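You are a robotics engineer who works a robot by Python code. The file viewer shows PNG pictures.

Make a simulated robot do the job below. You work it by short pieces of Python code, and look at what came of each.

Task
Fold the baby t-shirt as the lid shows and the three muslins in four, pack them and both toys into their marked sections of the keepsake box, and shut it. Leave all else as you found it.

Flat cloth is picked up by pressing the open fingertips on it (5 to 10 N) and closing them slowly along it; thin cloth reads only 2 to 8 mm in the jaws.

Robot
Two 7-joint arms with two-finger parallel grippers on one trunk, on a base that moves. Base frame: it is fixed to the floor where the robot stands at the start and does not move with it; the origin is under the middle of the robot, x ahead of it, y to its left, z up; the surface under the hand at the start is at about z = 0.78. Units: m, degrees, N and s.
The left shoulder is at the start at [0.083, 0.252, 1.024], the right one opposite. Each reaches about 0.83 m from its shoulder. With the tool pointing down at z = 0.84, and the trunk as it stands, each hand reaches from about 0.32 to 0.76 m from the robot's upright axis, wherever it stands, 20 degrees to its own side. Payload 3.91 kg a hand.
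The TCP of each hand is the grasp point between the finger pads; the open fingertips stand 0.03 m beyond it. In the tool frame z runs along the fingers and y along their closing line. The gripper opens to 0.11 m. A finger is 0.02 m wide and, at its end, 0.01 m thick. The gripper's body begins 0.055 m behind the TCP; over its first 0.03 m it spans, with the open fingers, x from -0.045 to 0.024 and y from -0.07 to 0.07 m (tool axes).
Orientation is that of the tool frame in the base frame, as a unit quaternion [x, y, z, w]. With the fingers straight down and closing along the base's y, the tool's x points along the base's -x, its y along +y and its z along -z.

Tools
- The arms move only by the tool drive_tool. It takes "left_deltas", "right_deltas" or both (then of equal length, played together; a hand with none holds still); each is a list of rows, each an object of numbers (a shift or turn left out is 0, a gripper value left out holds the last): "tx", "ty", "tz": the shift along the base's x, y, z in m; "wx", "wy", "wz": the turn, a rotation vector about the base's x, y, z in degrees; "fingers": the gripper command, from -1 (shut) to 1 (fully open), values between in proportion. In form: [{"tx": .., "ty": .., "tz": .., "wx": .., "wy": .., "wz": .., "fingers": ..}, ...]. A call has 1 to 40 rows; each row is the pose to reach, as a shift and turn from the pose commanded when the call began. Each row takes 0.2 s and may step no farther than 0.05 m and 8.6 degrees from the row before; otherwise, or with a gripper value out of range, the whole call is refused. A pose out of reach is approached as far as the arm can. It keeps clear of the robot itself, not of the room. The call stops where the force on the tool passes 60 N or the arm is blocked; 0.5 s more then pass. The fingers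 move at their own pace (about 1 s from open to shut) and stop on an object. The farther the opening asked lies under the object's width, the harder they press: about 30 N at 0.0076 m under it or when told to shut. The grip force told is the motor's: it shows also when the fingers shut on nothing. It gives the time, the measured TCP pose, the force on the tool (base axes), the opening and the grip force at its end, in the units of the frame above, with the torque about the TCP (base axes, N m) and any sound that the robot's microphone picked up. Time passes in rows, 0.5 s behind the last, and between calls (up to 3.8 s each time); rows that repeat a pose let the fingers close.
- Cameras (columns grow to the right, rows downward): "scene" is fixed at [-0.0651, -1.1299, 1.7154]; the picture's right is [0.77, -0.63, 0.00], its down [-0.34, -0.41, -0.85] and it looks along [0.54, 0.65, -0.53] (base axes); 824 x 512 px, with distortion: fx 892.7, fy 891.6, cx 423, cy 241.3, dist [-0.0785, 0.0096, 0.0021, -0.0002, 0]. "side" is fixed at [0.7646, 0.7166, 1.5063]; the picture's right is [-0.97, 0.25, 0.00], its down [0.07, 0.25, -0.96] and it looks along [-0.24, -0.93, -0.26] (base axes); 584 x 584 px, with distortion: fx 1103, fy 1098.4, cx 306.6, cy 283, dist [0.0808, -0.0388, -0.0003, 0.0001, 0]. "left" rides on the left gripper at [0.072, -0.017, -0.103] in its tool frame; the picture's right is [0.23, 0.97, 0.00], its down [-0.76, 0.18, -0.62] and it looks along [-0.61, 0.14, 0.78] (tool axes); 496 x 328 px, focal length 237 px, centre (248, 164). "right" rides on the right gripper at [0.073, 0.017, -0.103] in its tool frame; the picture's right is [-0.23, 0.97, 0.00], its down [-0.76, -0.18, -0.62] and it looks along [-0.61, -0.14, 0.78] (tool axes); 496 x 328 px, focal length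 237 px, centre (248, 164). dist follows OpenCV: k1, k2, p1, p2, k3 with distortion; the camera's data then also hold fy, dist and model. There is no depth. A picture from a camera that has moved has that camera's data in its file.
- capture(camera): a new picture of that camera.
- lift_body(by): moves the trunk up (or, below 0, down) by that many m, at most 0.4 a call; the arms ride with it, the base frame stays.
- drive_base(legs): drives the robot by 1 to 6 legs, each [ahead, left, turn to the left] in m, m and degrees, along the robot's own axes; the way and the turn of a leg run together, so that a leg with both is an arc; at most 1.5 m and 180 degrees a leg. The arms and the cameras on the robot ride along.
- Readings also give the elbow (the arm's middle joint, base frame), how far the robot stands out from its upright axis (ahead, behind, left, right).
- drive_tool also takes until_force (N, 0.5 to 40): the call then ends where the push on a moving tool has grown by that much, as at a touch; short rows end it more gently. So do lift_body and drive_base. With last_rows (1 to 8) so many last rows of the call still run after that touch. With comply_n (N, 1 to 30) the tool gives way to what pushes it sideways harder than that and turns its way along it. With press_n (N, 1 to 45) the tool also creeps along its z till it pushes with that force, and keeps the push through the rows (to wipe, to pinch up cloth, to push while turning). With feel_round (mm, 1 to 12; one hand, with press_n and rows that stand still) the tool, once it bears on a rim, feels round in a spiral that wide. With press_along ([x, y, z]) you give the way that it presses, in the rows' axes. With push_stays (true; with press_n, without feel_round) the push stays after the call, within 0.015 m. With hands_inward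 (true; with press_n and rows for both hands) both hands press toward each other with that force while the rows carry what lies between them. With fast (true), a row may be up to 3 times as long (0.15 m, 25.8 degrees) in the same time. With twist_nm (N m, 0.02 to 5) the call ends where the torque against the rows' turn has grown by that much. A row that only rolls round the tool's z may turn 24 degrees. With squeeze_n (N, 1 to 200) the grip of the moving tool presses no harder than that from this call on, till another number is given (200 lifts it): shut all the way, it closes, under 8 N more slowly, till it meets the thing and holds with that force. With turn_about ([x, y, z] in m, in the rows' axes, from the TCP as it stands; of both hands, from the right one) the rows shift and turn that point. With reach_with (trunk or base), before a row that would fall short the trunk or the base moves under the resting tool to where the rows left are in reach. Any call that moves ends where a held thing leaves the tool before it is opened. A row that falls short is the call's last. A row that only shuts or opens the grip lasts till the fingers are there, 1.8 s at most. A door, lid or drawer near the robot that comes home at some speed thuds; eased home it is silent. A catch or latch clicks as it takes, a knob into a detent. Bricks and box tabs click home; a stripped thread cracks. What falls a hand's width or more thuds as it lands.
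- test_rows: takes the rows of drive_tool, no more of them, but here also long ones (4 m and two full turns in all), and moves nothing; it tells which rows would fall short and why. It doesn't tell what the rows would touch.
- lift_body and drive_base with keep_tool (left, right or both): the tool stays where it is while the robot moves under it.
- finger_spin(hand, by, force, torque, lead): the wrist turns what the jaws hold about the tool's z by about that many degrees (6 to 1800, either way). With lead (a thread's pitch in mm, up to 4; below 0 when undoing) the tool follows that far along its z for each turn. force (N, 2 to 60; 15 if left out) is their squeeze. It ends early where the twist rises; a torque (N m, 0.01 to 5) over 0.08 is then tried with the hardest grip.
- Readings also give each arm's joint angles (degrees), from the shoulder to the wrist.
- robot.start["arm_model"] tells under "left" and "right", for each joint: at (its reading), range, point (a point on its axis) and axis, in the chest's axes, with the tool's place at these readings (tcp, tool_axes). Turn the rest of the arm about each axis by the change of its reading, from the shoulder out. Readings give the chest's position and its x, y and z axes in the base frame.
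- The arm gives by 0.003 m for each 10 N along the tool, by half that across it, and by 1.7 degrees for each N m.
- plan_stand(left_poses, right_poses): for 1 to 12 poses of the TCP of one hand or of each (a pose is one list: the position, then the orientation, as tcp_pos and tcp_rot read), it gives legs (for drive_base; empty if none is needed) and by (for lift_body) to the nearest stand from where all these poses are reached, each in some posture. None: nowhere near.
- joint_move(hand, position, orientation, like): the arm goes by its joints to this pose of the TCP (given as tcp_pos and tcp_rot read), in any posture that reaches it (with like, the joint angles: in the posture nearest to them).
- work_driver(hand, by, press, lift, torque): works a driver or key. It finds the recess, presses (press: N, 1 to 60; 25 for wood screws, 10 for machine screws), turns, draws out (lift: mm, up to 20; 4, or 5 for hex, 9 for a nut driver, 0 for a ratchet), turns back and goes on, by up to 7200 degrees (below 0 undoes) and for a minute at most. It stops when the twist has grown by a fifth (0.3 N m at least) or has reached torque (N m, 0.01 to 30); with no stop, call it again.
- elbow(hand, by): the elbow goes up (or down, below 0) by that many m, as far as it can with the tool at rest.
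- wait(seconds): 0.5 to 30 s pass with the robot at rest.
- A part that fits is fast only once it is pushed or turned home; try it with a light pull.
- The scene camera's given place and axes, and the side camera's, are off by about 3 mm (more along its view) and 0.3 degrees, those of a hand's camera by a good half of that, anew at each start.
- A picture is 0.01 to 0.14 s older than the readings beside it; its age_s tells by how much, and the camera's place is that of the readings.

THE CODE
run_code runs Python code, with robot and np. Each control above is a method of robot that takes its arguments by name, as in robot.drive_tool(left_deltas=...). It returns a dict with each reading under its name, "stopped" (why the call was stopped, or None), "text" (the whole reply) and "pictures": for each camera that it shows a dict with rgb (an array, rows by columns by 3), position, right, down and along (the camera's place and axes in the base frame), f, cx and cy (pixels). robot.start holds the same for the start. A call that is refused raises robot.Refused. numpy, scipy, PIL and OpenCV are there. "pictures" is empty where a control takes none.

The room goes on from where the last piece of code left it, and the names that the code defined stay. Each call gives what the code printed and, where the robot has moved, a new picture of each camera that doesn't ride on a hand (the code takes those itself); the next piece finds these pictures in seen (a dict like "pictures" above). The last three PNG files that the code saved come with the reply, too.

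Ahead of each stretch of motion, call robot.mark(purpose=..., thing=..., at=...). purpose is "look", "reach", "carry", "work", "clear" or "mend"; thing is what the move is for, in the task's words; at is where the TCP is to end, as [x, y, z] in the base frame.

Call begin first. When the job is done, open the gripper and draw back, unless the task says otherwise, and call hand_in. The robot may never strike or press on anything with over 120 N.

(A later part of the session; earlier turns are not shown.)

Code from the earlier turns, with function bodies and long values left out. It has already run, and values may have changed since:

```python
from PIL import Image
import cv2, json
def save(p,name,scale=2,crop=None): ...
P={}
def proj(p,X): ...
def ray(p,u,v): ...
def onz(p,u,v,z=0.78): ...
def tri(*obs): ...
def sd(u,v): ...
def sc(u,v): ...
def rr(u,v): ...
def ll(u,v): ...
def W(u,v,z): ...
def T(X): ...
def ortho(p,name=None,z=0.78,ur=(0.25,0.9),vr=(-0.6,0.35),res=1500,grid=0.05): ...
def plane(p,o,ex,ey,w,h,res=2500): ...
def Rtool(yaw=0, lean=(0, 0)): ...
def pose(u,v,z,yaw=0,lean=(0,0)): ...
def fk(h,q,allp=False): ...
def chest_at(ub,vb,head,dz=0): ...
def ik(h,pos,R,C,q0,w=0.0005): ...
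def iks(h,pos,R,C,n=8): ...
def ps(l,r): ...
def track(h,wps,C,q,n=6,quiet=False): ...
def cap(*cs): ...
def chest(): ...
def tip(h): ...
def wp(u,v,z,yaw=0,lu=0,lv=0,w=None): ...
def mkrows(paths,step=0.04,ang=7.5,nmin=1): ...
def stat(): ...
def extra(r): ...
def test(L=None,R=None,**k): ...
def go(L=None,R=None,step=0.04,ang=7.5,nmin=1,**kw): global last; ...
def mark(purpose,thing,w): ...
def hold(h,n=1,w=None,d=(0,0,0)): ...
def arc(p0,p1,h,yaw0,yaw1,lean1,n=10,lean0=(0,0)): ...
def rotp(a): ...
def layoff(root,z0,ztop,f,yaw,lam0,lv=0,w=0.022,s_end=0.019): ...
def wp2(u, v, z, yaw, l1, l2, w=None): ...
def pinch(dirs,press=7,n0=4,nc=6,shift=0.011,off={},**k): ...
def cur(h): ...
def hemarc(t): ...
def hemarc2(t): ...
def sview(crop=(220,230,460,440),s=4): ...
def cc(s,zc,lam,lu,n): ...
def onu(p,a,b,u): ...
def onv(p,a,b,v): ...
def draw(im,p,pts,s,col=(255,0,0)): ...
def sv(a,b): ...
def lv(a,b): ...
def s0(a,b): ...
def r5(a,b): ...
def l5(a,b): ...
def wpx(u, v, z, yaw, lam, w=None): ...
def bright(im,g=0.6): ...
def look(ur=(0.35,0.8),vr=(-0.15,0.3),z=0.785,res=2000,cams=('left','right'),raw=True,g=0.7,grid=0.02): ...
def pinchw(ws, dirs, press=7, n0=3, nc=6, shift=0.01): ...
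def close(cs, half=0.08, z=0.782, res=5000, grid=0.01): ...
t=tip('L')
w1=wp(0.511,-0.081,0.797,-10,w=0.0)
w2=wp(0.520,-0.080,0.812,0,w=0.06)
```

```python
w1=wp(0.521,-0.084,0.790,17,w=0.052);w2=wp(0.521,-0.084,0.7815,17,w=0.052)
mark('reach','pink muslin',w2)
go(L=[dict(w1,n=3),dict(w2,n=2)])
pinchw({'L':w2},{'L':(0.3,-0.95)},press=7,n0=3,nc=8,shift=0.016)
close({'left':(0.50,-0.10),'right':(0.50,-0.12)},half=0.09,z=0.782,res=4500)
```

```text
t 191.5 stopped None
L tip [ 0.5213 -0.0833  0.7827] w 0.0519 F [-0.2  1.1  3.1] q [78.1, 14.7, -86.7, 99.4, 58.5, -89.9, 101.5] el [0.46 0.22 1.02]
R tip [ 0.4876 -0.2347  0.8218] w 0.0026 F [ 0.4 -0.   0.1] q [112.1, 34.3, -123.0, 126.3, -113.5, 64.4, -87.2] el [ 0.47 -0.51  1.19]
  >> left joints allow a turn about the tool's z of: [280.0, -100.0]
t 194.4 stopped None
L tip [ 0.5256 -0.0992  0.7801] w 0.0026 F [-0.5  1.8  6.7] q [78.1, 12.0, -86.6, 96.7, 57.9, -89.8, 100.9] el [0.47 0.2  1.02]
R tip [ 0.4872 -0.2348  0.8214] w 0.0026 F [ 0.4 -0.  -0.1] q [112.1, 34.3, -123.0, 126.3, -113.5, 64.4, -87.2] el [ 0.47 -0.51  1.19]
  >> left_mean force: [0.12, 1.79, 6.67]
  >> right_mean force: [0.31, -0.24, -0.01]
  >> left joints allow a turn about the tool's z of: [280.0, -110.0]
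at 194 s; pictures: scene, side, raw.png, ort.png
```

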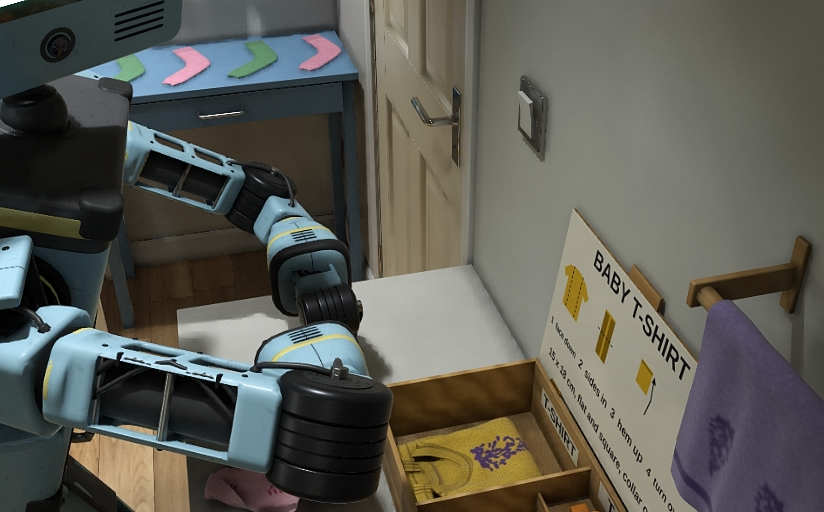

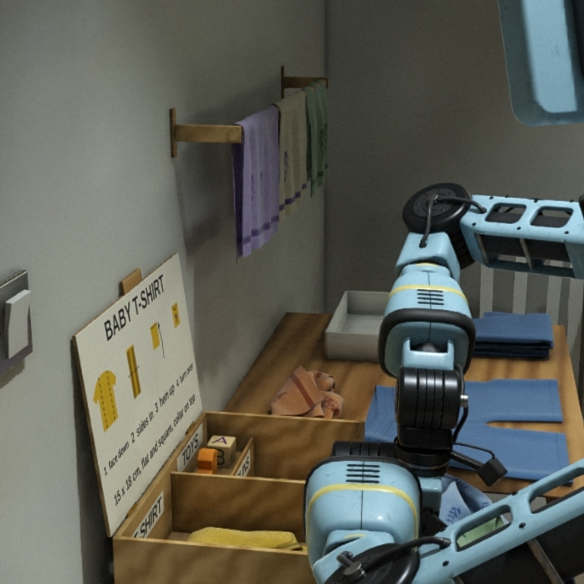

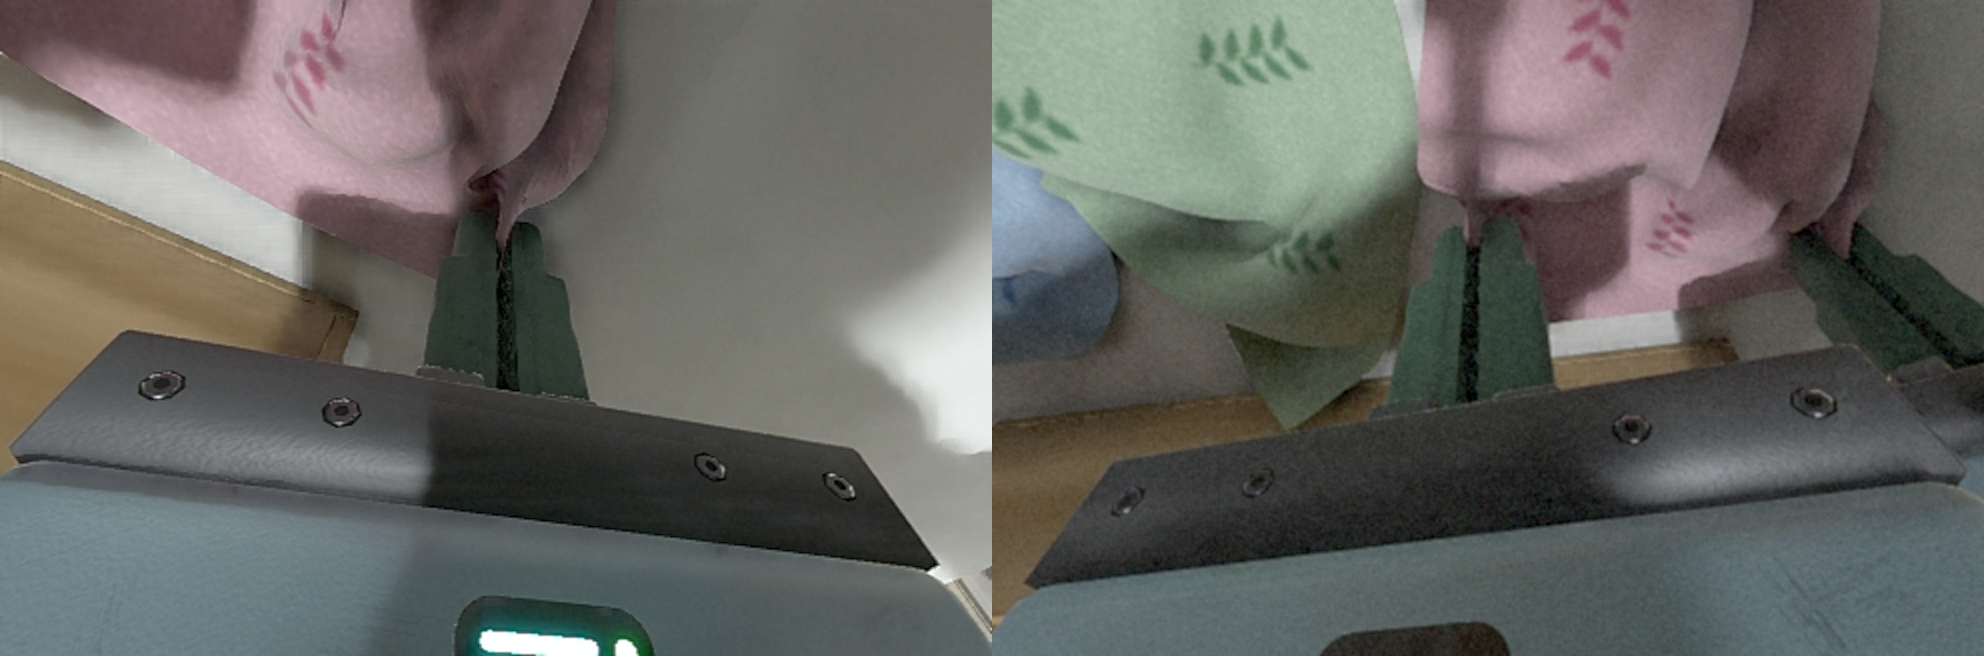

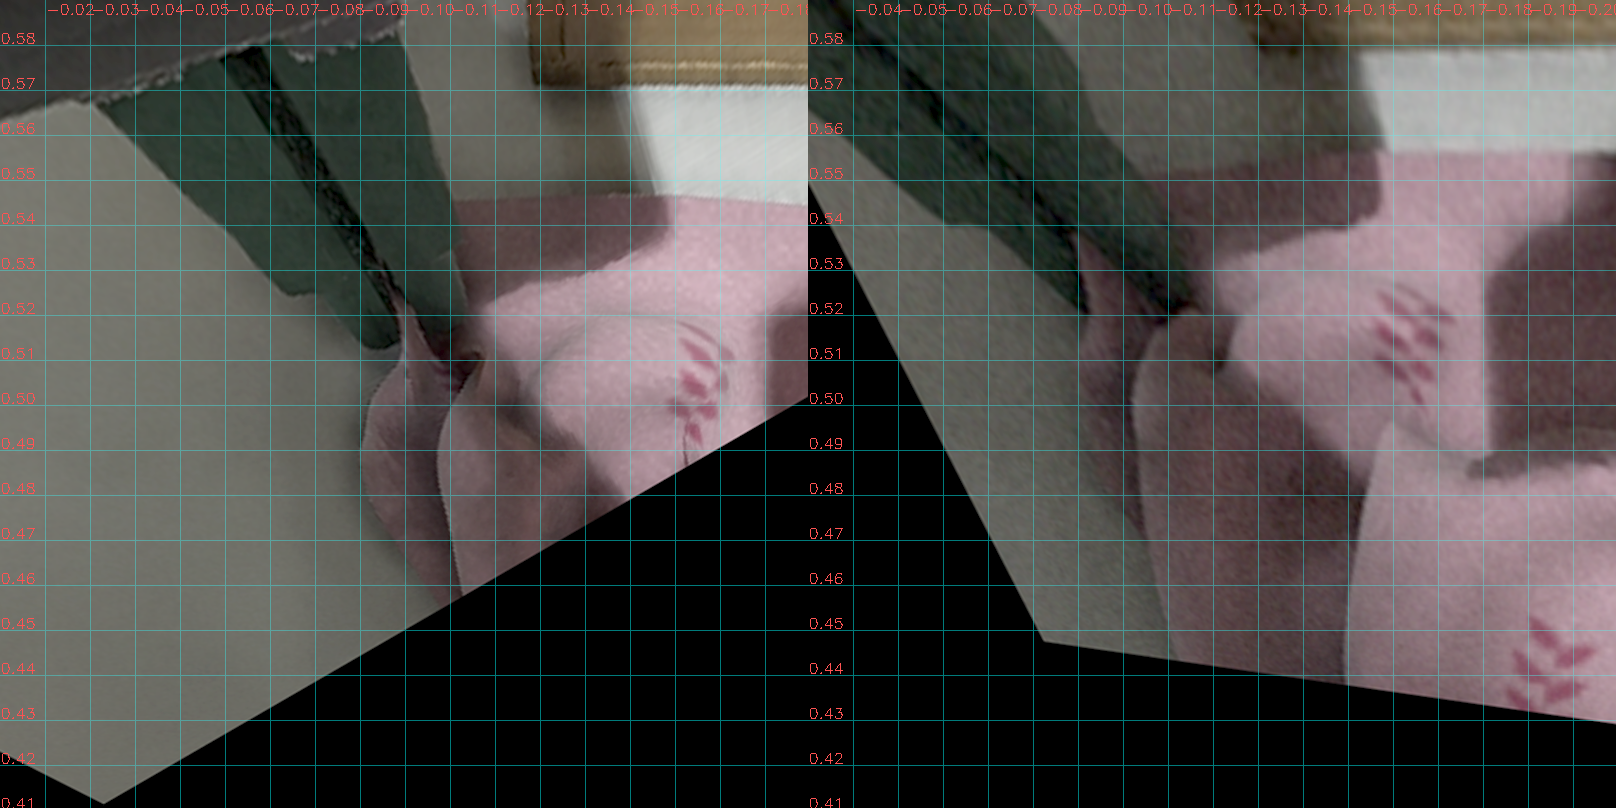

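```python
Lw=[wp(0.52,-0.085,0.83,12,0,2),wp(0.53,0.02,0.95,5,-12,6),wp(0.58,0.15,1.065,0,-25,8)]
Rw=[wp(0.50,-0.238,0.85,4,-4,-2),wp(0.53,-0.138,0.95,2,-12,-6),wp(0.588,-0.010,1.065,0,-25,-8)]
test(Lw,Rw)
```

```text
12 rows: every row is in reach
at 194 s; pictures: scene, side
```

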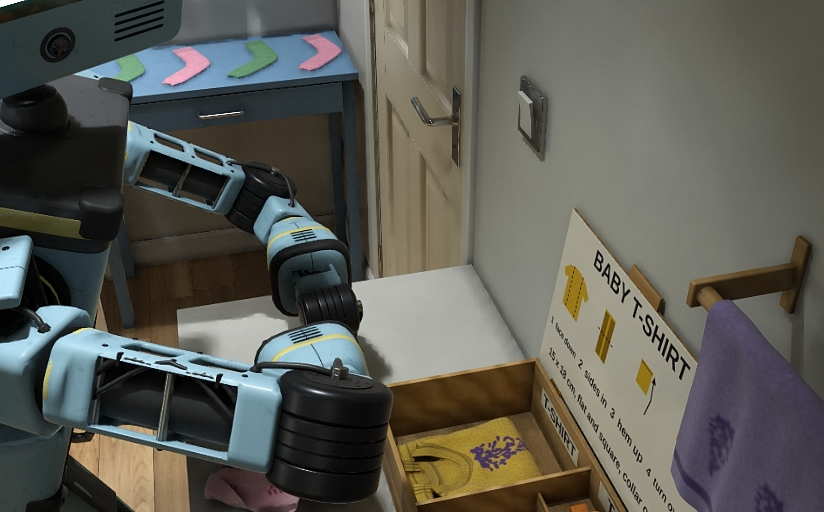

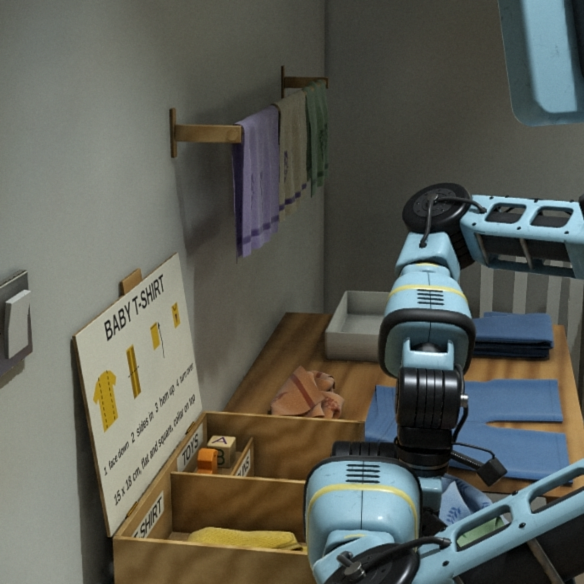

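```python
mark('carry','pink muslin',Lw[-1])
go(L=Lw,R=Rw,step=0.035)
cap('left','right','scene')
Image.fromarray(bright(np.hstack([cv2.resize(P[c]['rgb'],(992,656),interpolation=cv2.INTER_CUBIC) for c in ('left','right')]))).save('raw.png')
sview((180,150,560,480),3)
```

```text
t 197.6 stopped None
L tip [0.5803 0.1495 1.0641] w 0.0026 F [ 0.4 -0.2  0.3] q [98.0, 61.9, -61.0, 133.2, 77.2, -91.1, 68.2] el [0.37 0.45 1.17]
R tip [ 0.5885 -0.0106  1.0655] w 0.0026 F [ 0.1  0.4 -1.5] q [132.4, 5.9, -98.8, 105.3, -97.4, 74.4, -78.1] el [ 0.5  -0.34  1.31]
  >> left joints allow a turn about the tool's z of: [240.0, -100.0]
  >> right joints allow a turn about the tool's z of: [260.0, -90.0]
at 199 s; pictures: scene, side, raw.png, s.png
```

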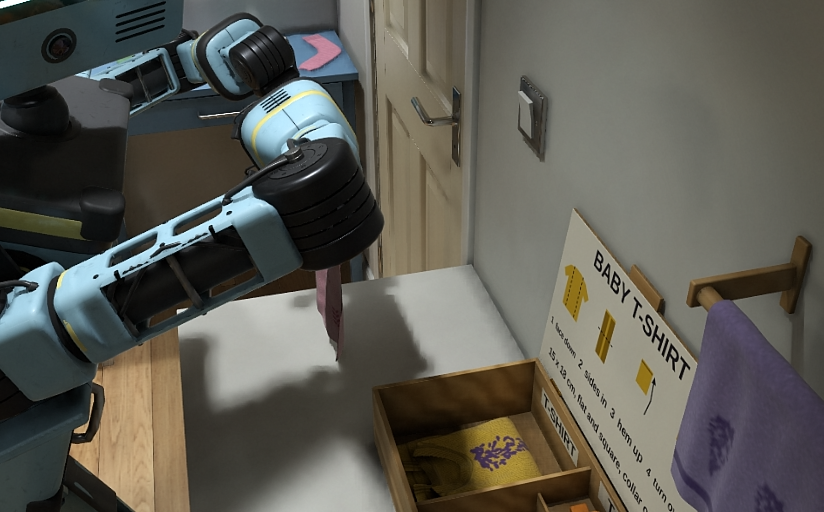

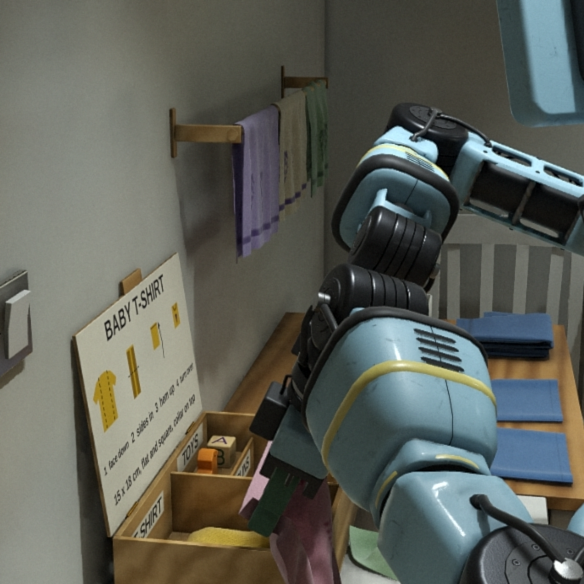

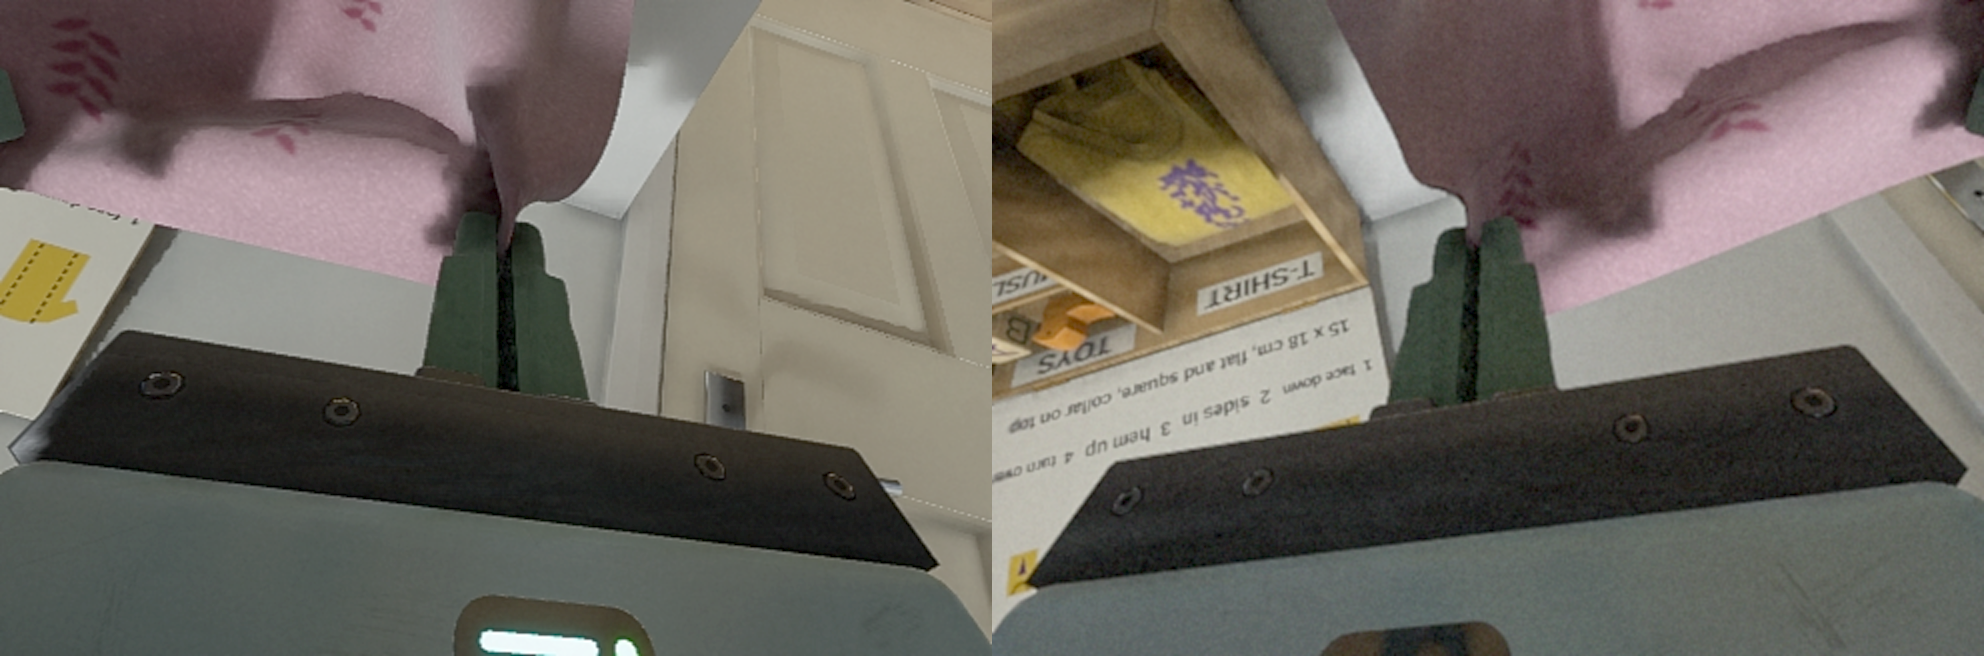

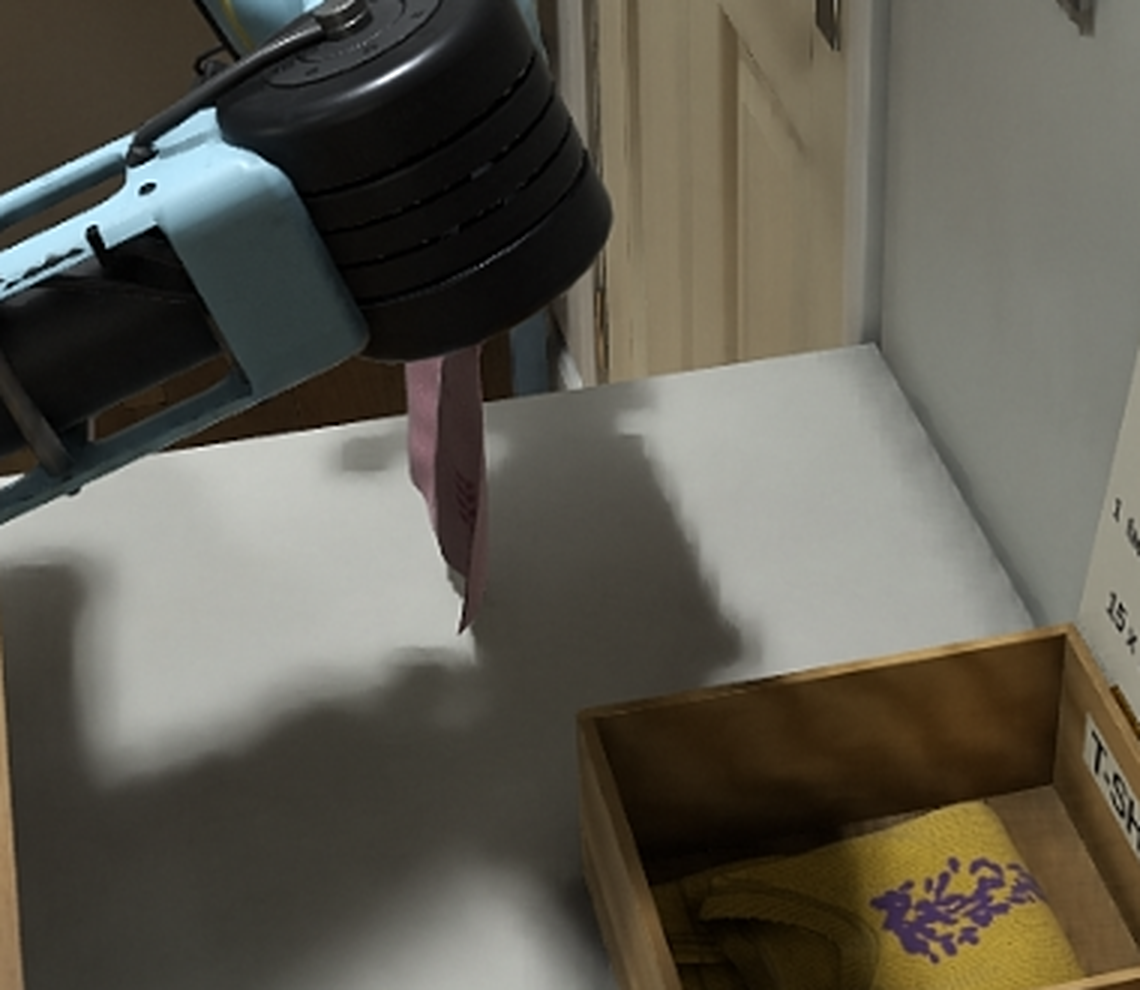

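```python
p=P['scene']
for px,py in ((334,361),(317.5,311),(326,317)):
    print([np.round(onv(p,px,py,v),3) for v in (-0.06,-0.04,-0.02,0.16,0.18,0.2)])
def pair(u,z,lu,vc=0.07,sp=0.16,lv=8,**k):
    return dict(wp(u-0.008,vc+sp/2,z,0,lu,lv),**k),dict(wp(u,vc-sp/2,z,0,lu,-lv),**k)
path=[pair(0.69,1.05,-25),pair(0.63,1.015,-25),pair(0.575,0.97,-25),pair(0.52,0.93,-22),pair(0.475,0.895,-18)]
Lw=[a for a,b in path];Rw=[b for a,b in path]
test(Lw,Rw)
```

```text
[array([ 0.539, -0.06 ,  0.885]), array([ 0.541, -0.04 ,  0.868]), array([ 0.544, -0.02 ,  0.852]), array([0.565, 0.16 , 0.701]), array([0.568, 0.18 , 0.684]), array([0.57 , 0.2  , 0.668])]
[array([ 0.521, -0.06 ,  0.978]), array([ 0.523, -0.04 ,  0.963]), array([ 0.525, -0.02 ,  0.948]), array([0.544, 0.16 , 0.814]), array([0.546, 0.18 , 0.8  ]), array([0.548, 0.2  , 0.785])]
[array([ 0.532, -0.06 ,  0.966]), array([ 0.534, -0.04 ,  0.951]), array([ 0.536, -0.02 ,  0.936]), array([0.557, 0.16 , 0.799]), array([0.559, 0.18 , 0.784]), array([0.562, 0.2  , 0.769])]
11 rows: left hand would fall short: row 9, 10, 11 (row 9: joint 4 at its end (1 is at the shoulder); short by 0.006 m and 0.0 degrees; the last pose is in reach with the trunk moved by 0.05 m; with reach_with the robot looks for a place from which the rows are in reach)
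at 200 s; pictures: scene, side
```

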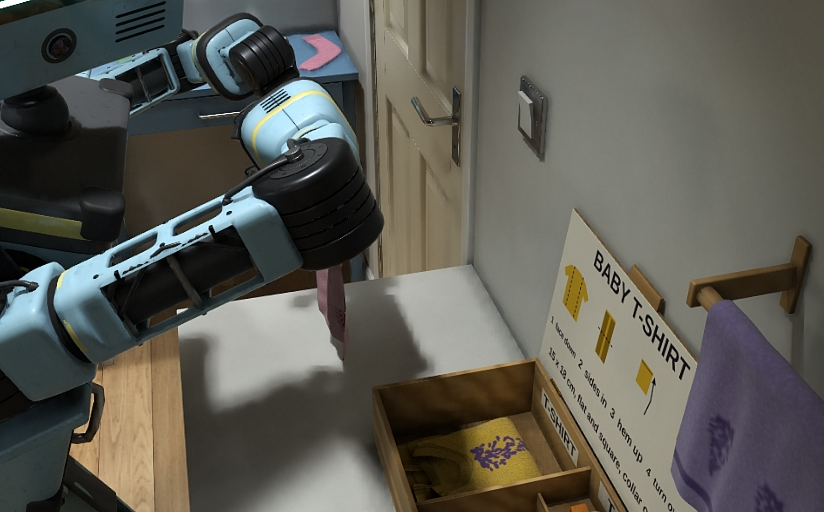

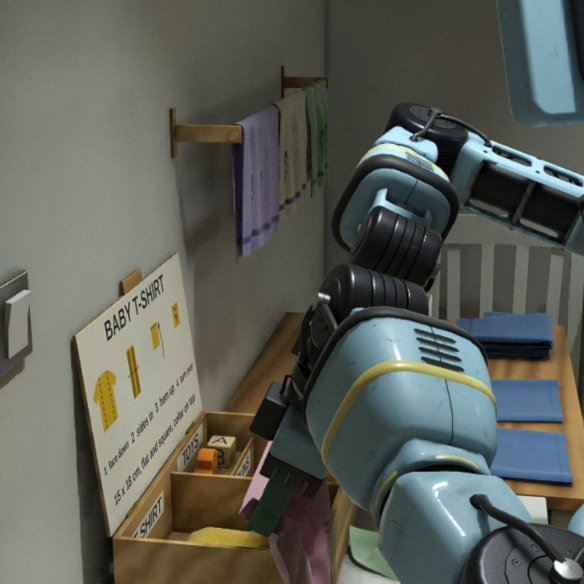

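```python
path=[pair(0.72,1.035,-25,n=5),pair(0.665,1.0,-22,n=3),pair(0.61,0.965,-18,n=3),pair(0.555,0.925,-12,n=3),pair(0.51,0.89,-8,n=3)]
Lw=[a for a,b in path];Rw=[b for a,b in path]
test(Lw,Rw)
mark('work','pink muslin',Lw[-1])
go(L=Lw,R=Rw)
look(ur=(0.40,0.76),vr=(-0.12,0.26),z=0.782,res=2200,cams=('left','right'))
sview((200,200,500,460),4)
```

```text
17 rows: every row is in reach
t 204.0 stopped None
L tip [0.5016 0.15   0.8903] w 0.0026 F [ 0.2 -0.   0.3] q [78.4, 65.6, -73.3, 135.4, 67.5, -79.6, 68.1] el [0.33 0.46 1.11]
R tip [ 0.5101 -0.0094  0.8897] w 0.0026 F [ 0.1  0.3 -0.7] q [113.6, 3.1, -108.3, 106.6, -102.2, 66.2, -73.3] el [ 0.52 -0.33  1.2 ]
  >> left joints allow a turn about the tool's z of: [240.0, -110.0]
  >> right joints allow a turn about the tool's z of: [270.0, -100.0]
at 204 s; pictures: scene, side, raw.png, ort.png, s.png
```

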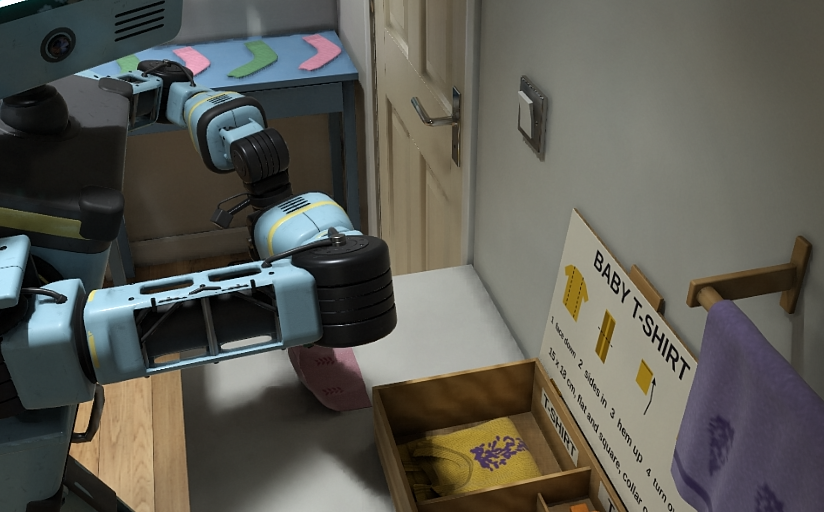

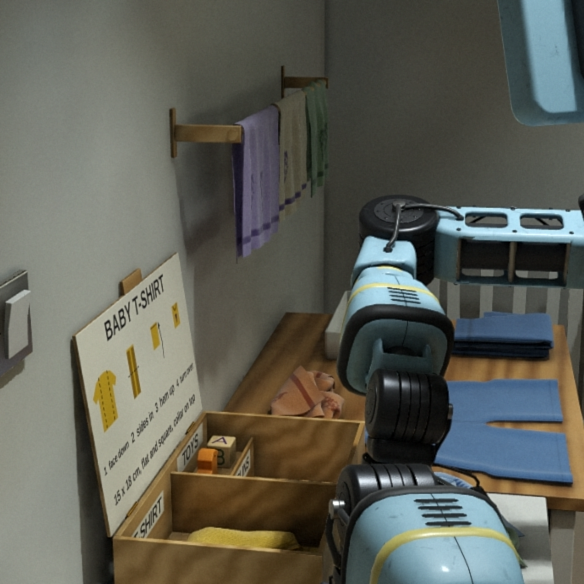

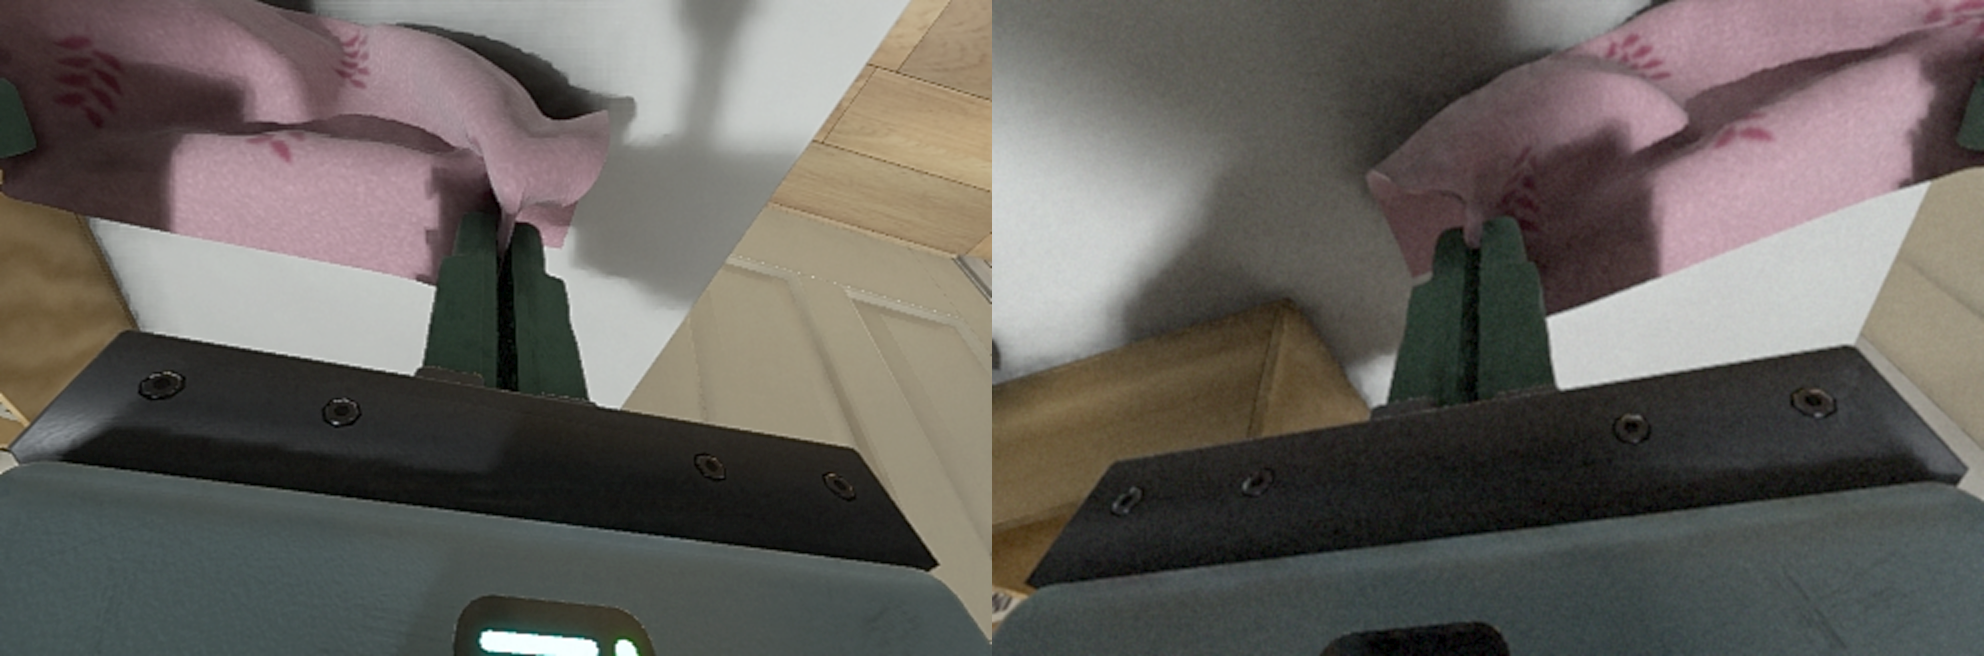

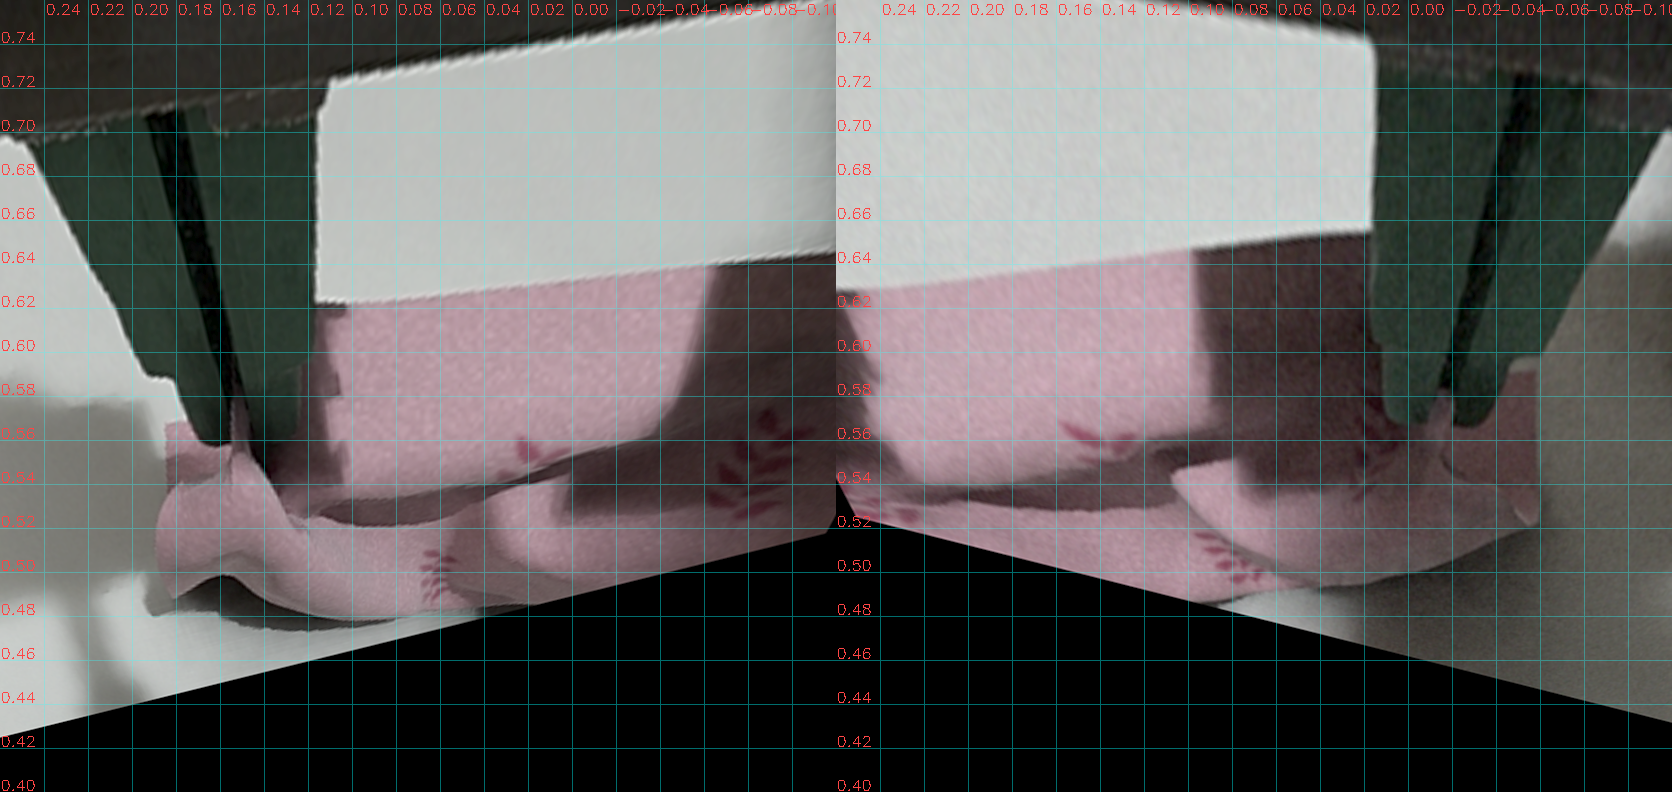

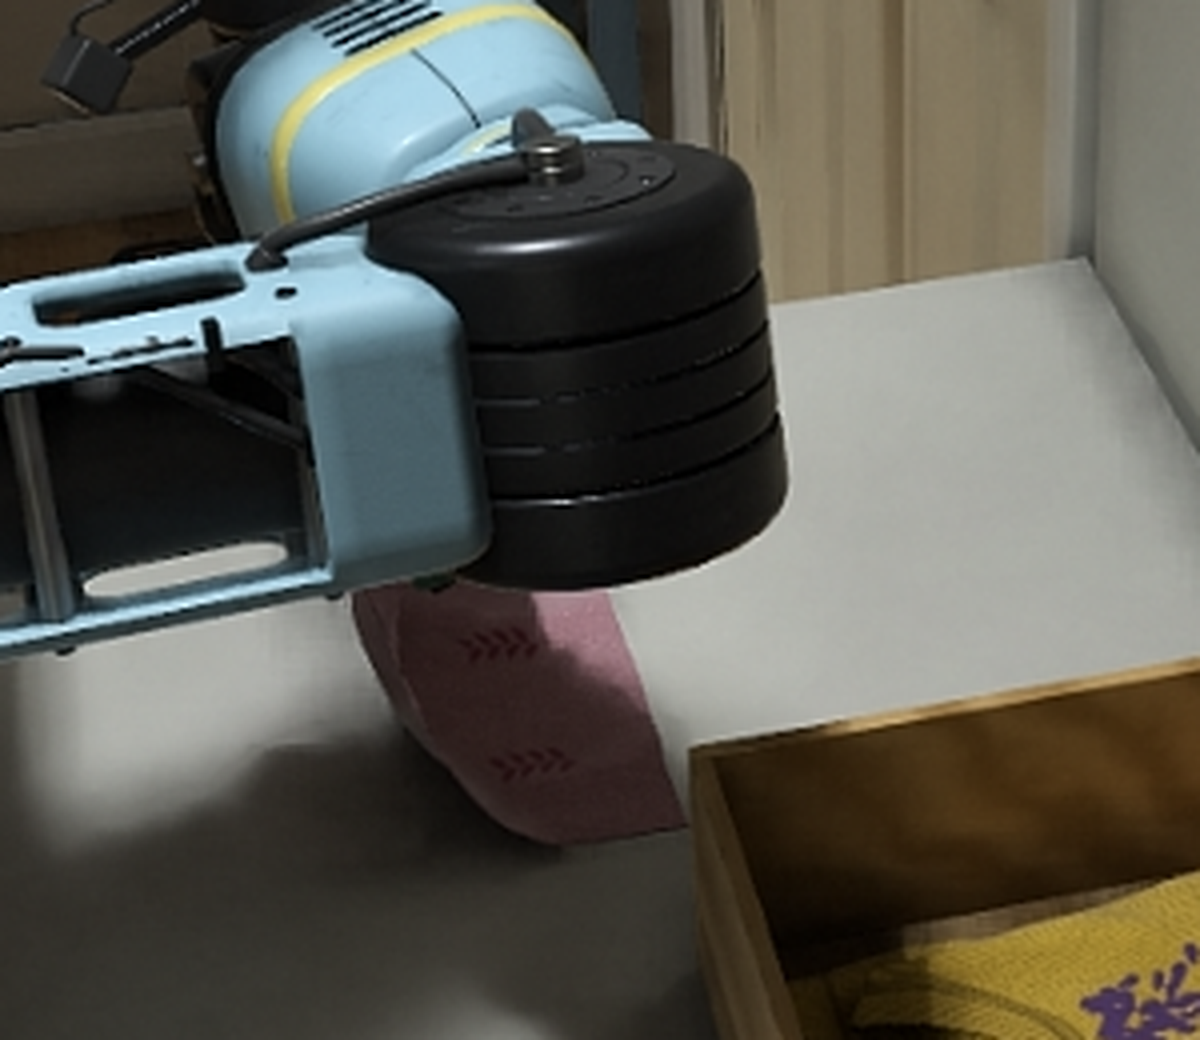

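```python
l,r,s=P['left'],P['right'],P['scene']
print('edge',tri((l,85,115),(r,335,138.5)))
print('edge2',tri((l,214,140),(r,462,96)))
print('mid leaf',tri((l,144,73),(r,379,64)))
print('R leaf',tri((l,48,57),(r,268,110)))
print('mid leaf2',tri((l,176,32),(r,322,28)))
for nm,(x,y) in dict(l1=(500,645),l2=(530,765),c=(686,826),e=(610,595),side=(560,845)).items(): print(nm,np.round(onz(s,200+x/4,200+y/4,0.782),3))
print(onz(l,281,123,0.782),onz(r,210,139,0.782))
```

```text
edge (array([ 0.4958, -0.1847,  0.8986]), [0.0032, 0.0032])
edge2 (array([ 0.5313, -0.1046,  0.8918]), [0.0045, 0.0045])
mid leaf (array([ 0.4818, -0.1396,  0.8788]), [0.0028, 0.0028])
R leaf (array([ 0.4631, -0.2098,  0.8735]), [0.0036, 0.0036])
mid leaf2 (array([ 0.4763, -0.145 ,  0.8061]), [0.0022, 0.0022])
l1 [ 0.517 -0.168  0.782]
l2 [ 0.486 -0.235  0.782]
c [ 0.512 -0.301  0.782]
e [ 0.57  -0.17   0.782]
side [ 0.469 -0.279  0.782]
[ 0.59045757 -0.07162444  0.782     ] [ 0.51128895 -0.30298792  0.782     ]
at 204 s; pictures: none, as the robot has not moved
```

```python
def triT(*a):
    x,e=tri(*a);return np.round(T(x),4),e
def oz(p,px,py,z=0.782): return np.round(T(onz(p,px,py,z)),4)
print('edge',triT((l,85,115),(r,335,138.5)))
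print('edge2',triT((l,214,140),(r,462,96)))
print('mid leaf',triT((l,144,73),(r,379,64)))
print('R leaf',triT((l,48,57),(r,268,110)))
print('mid leaf2',triT((l,176,32),(r,322,28)))
for nm,(x,y) in dict(l1=(500,645),l2=(530,765),c=(686,826),e=(610,595),side=(560,845)).items(): print(nm,oz(s,200+x/4,200+y/4))
print(oz(l,281,123),oz(r,210,139))
```

```text
edge (array([0.5274, 0.0421, 0.8986]), [0.0032, 0.0032])
edge2 (array([0.5257, 0.1297, 0.8918]), [0.0045, 0.0045])
mid leaf (array([0.4957, 0.0771, 0.8788]), [0.0028, 0.0028])
R leaf (array([0.5084, 0.0056, 0.8735]), [0.0036, 0.0036])
mid leaf2 (array([0.493 , 0.0699, 0.8061]), [0.0022, 0.0022])
l1 [0.5395 0.0662 0.782 ]
l2 [ 0.5394 -0.0079  0.782 ]
c [ 0.5911 -0.0563  0.782 ]
e [0.5884 0.0867 0.782 ]
side [ 0.543  -0.0549  0.782 ]
[0.5654 0.1846 0.782 ] [ 0.5914 -0.0585  0.782 ]
at 204 s; pictures: none, as the robot has not moved
```

```python
Lw=[dict(wp(0.520,0.145,0.85,0,-5,5),n=3),dict(wp(0.546,0.139,0.808,0,0,2),n=4)]
Rw=[dict(wp(0.535,-0.015,0.85,0,-5,-5),n=3),dict(wp(0.567,-0.021,0.808,0,0,-2),n=4)]
test(Lw,Rw)
mark('work','pink muslin',Lw[-1])
go(L=Lw,R=Rw)
look(ur=(0.40,0.70),vr=(-0.12,0.26),z=0.782,res=2500,cams=('left','right'))
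sview((200,240,460,460),4)
```

```text
7 rows: every row is in reach
t 206.1 stopped None
L tip [0.5456 0.1393 0.8078] w 0.0026 F [0.4 0.1 0.1] q [77.0, 51.1, -79.5, 114.4, 65.7, -82.5, 63.1] el [0.38 0.4  1.07]
R tip [ 0.5666 -0.0213  0.8078] w 0.0026 F [-0.1 -0.   0.3] q [103.8, -0.3, -111.7, 83.1, -94.2, 65.5, -94.8] el [ 0.51 -0.31  1.15]
  >> left joints allow a turn about the tool's z of: [240.0, -130.0]
  >> right joints allow a turn about the tool's z of: [270.0, -70.0]
at 206 s; pictures: scene, side, raw.png, ort.png, s.png
```

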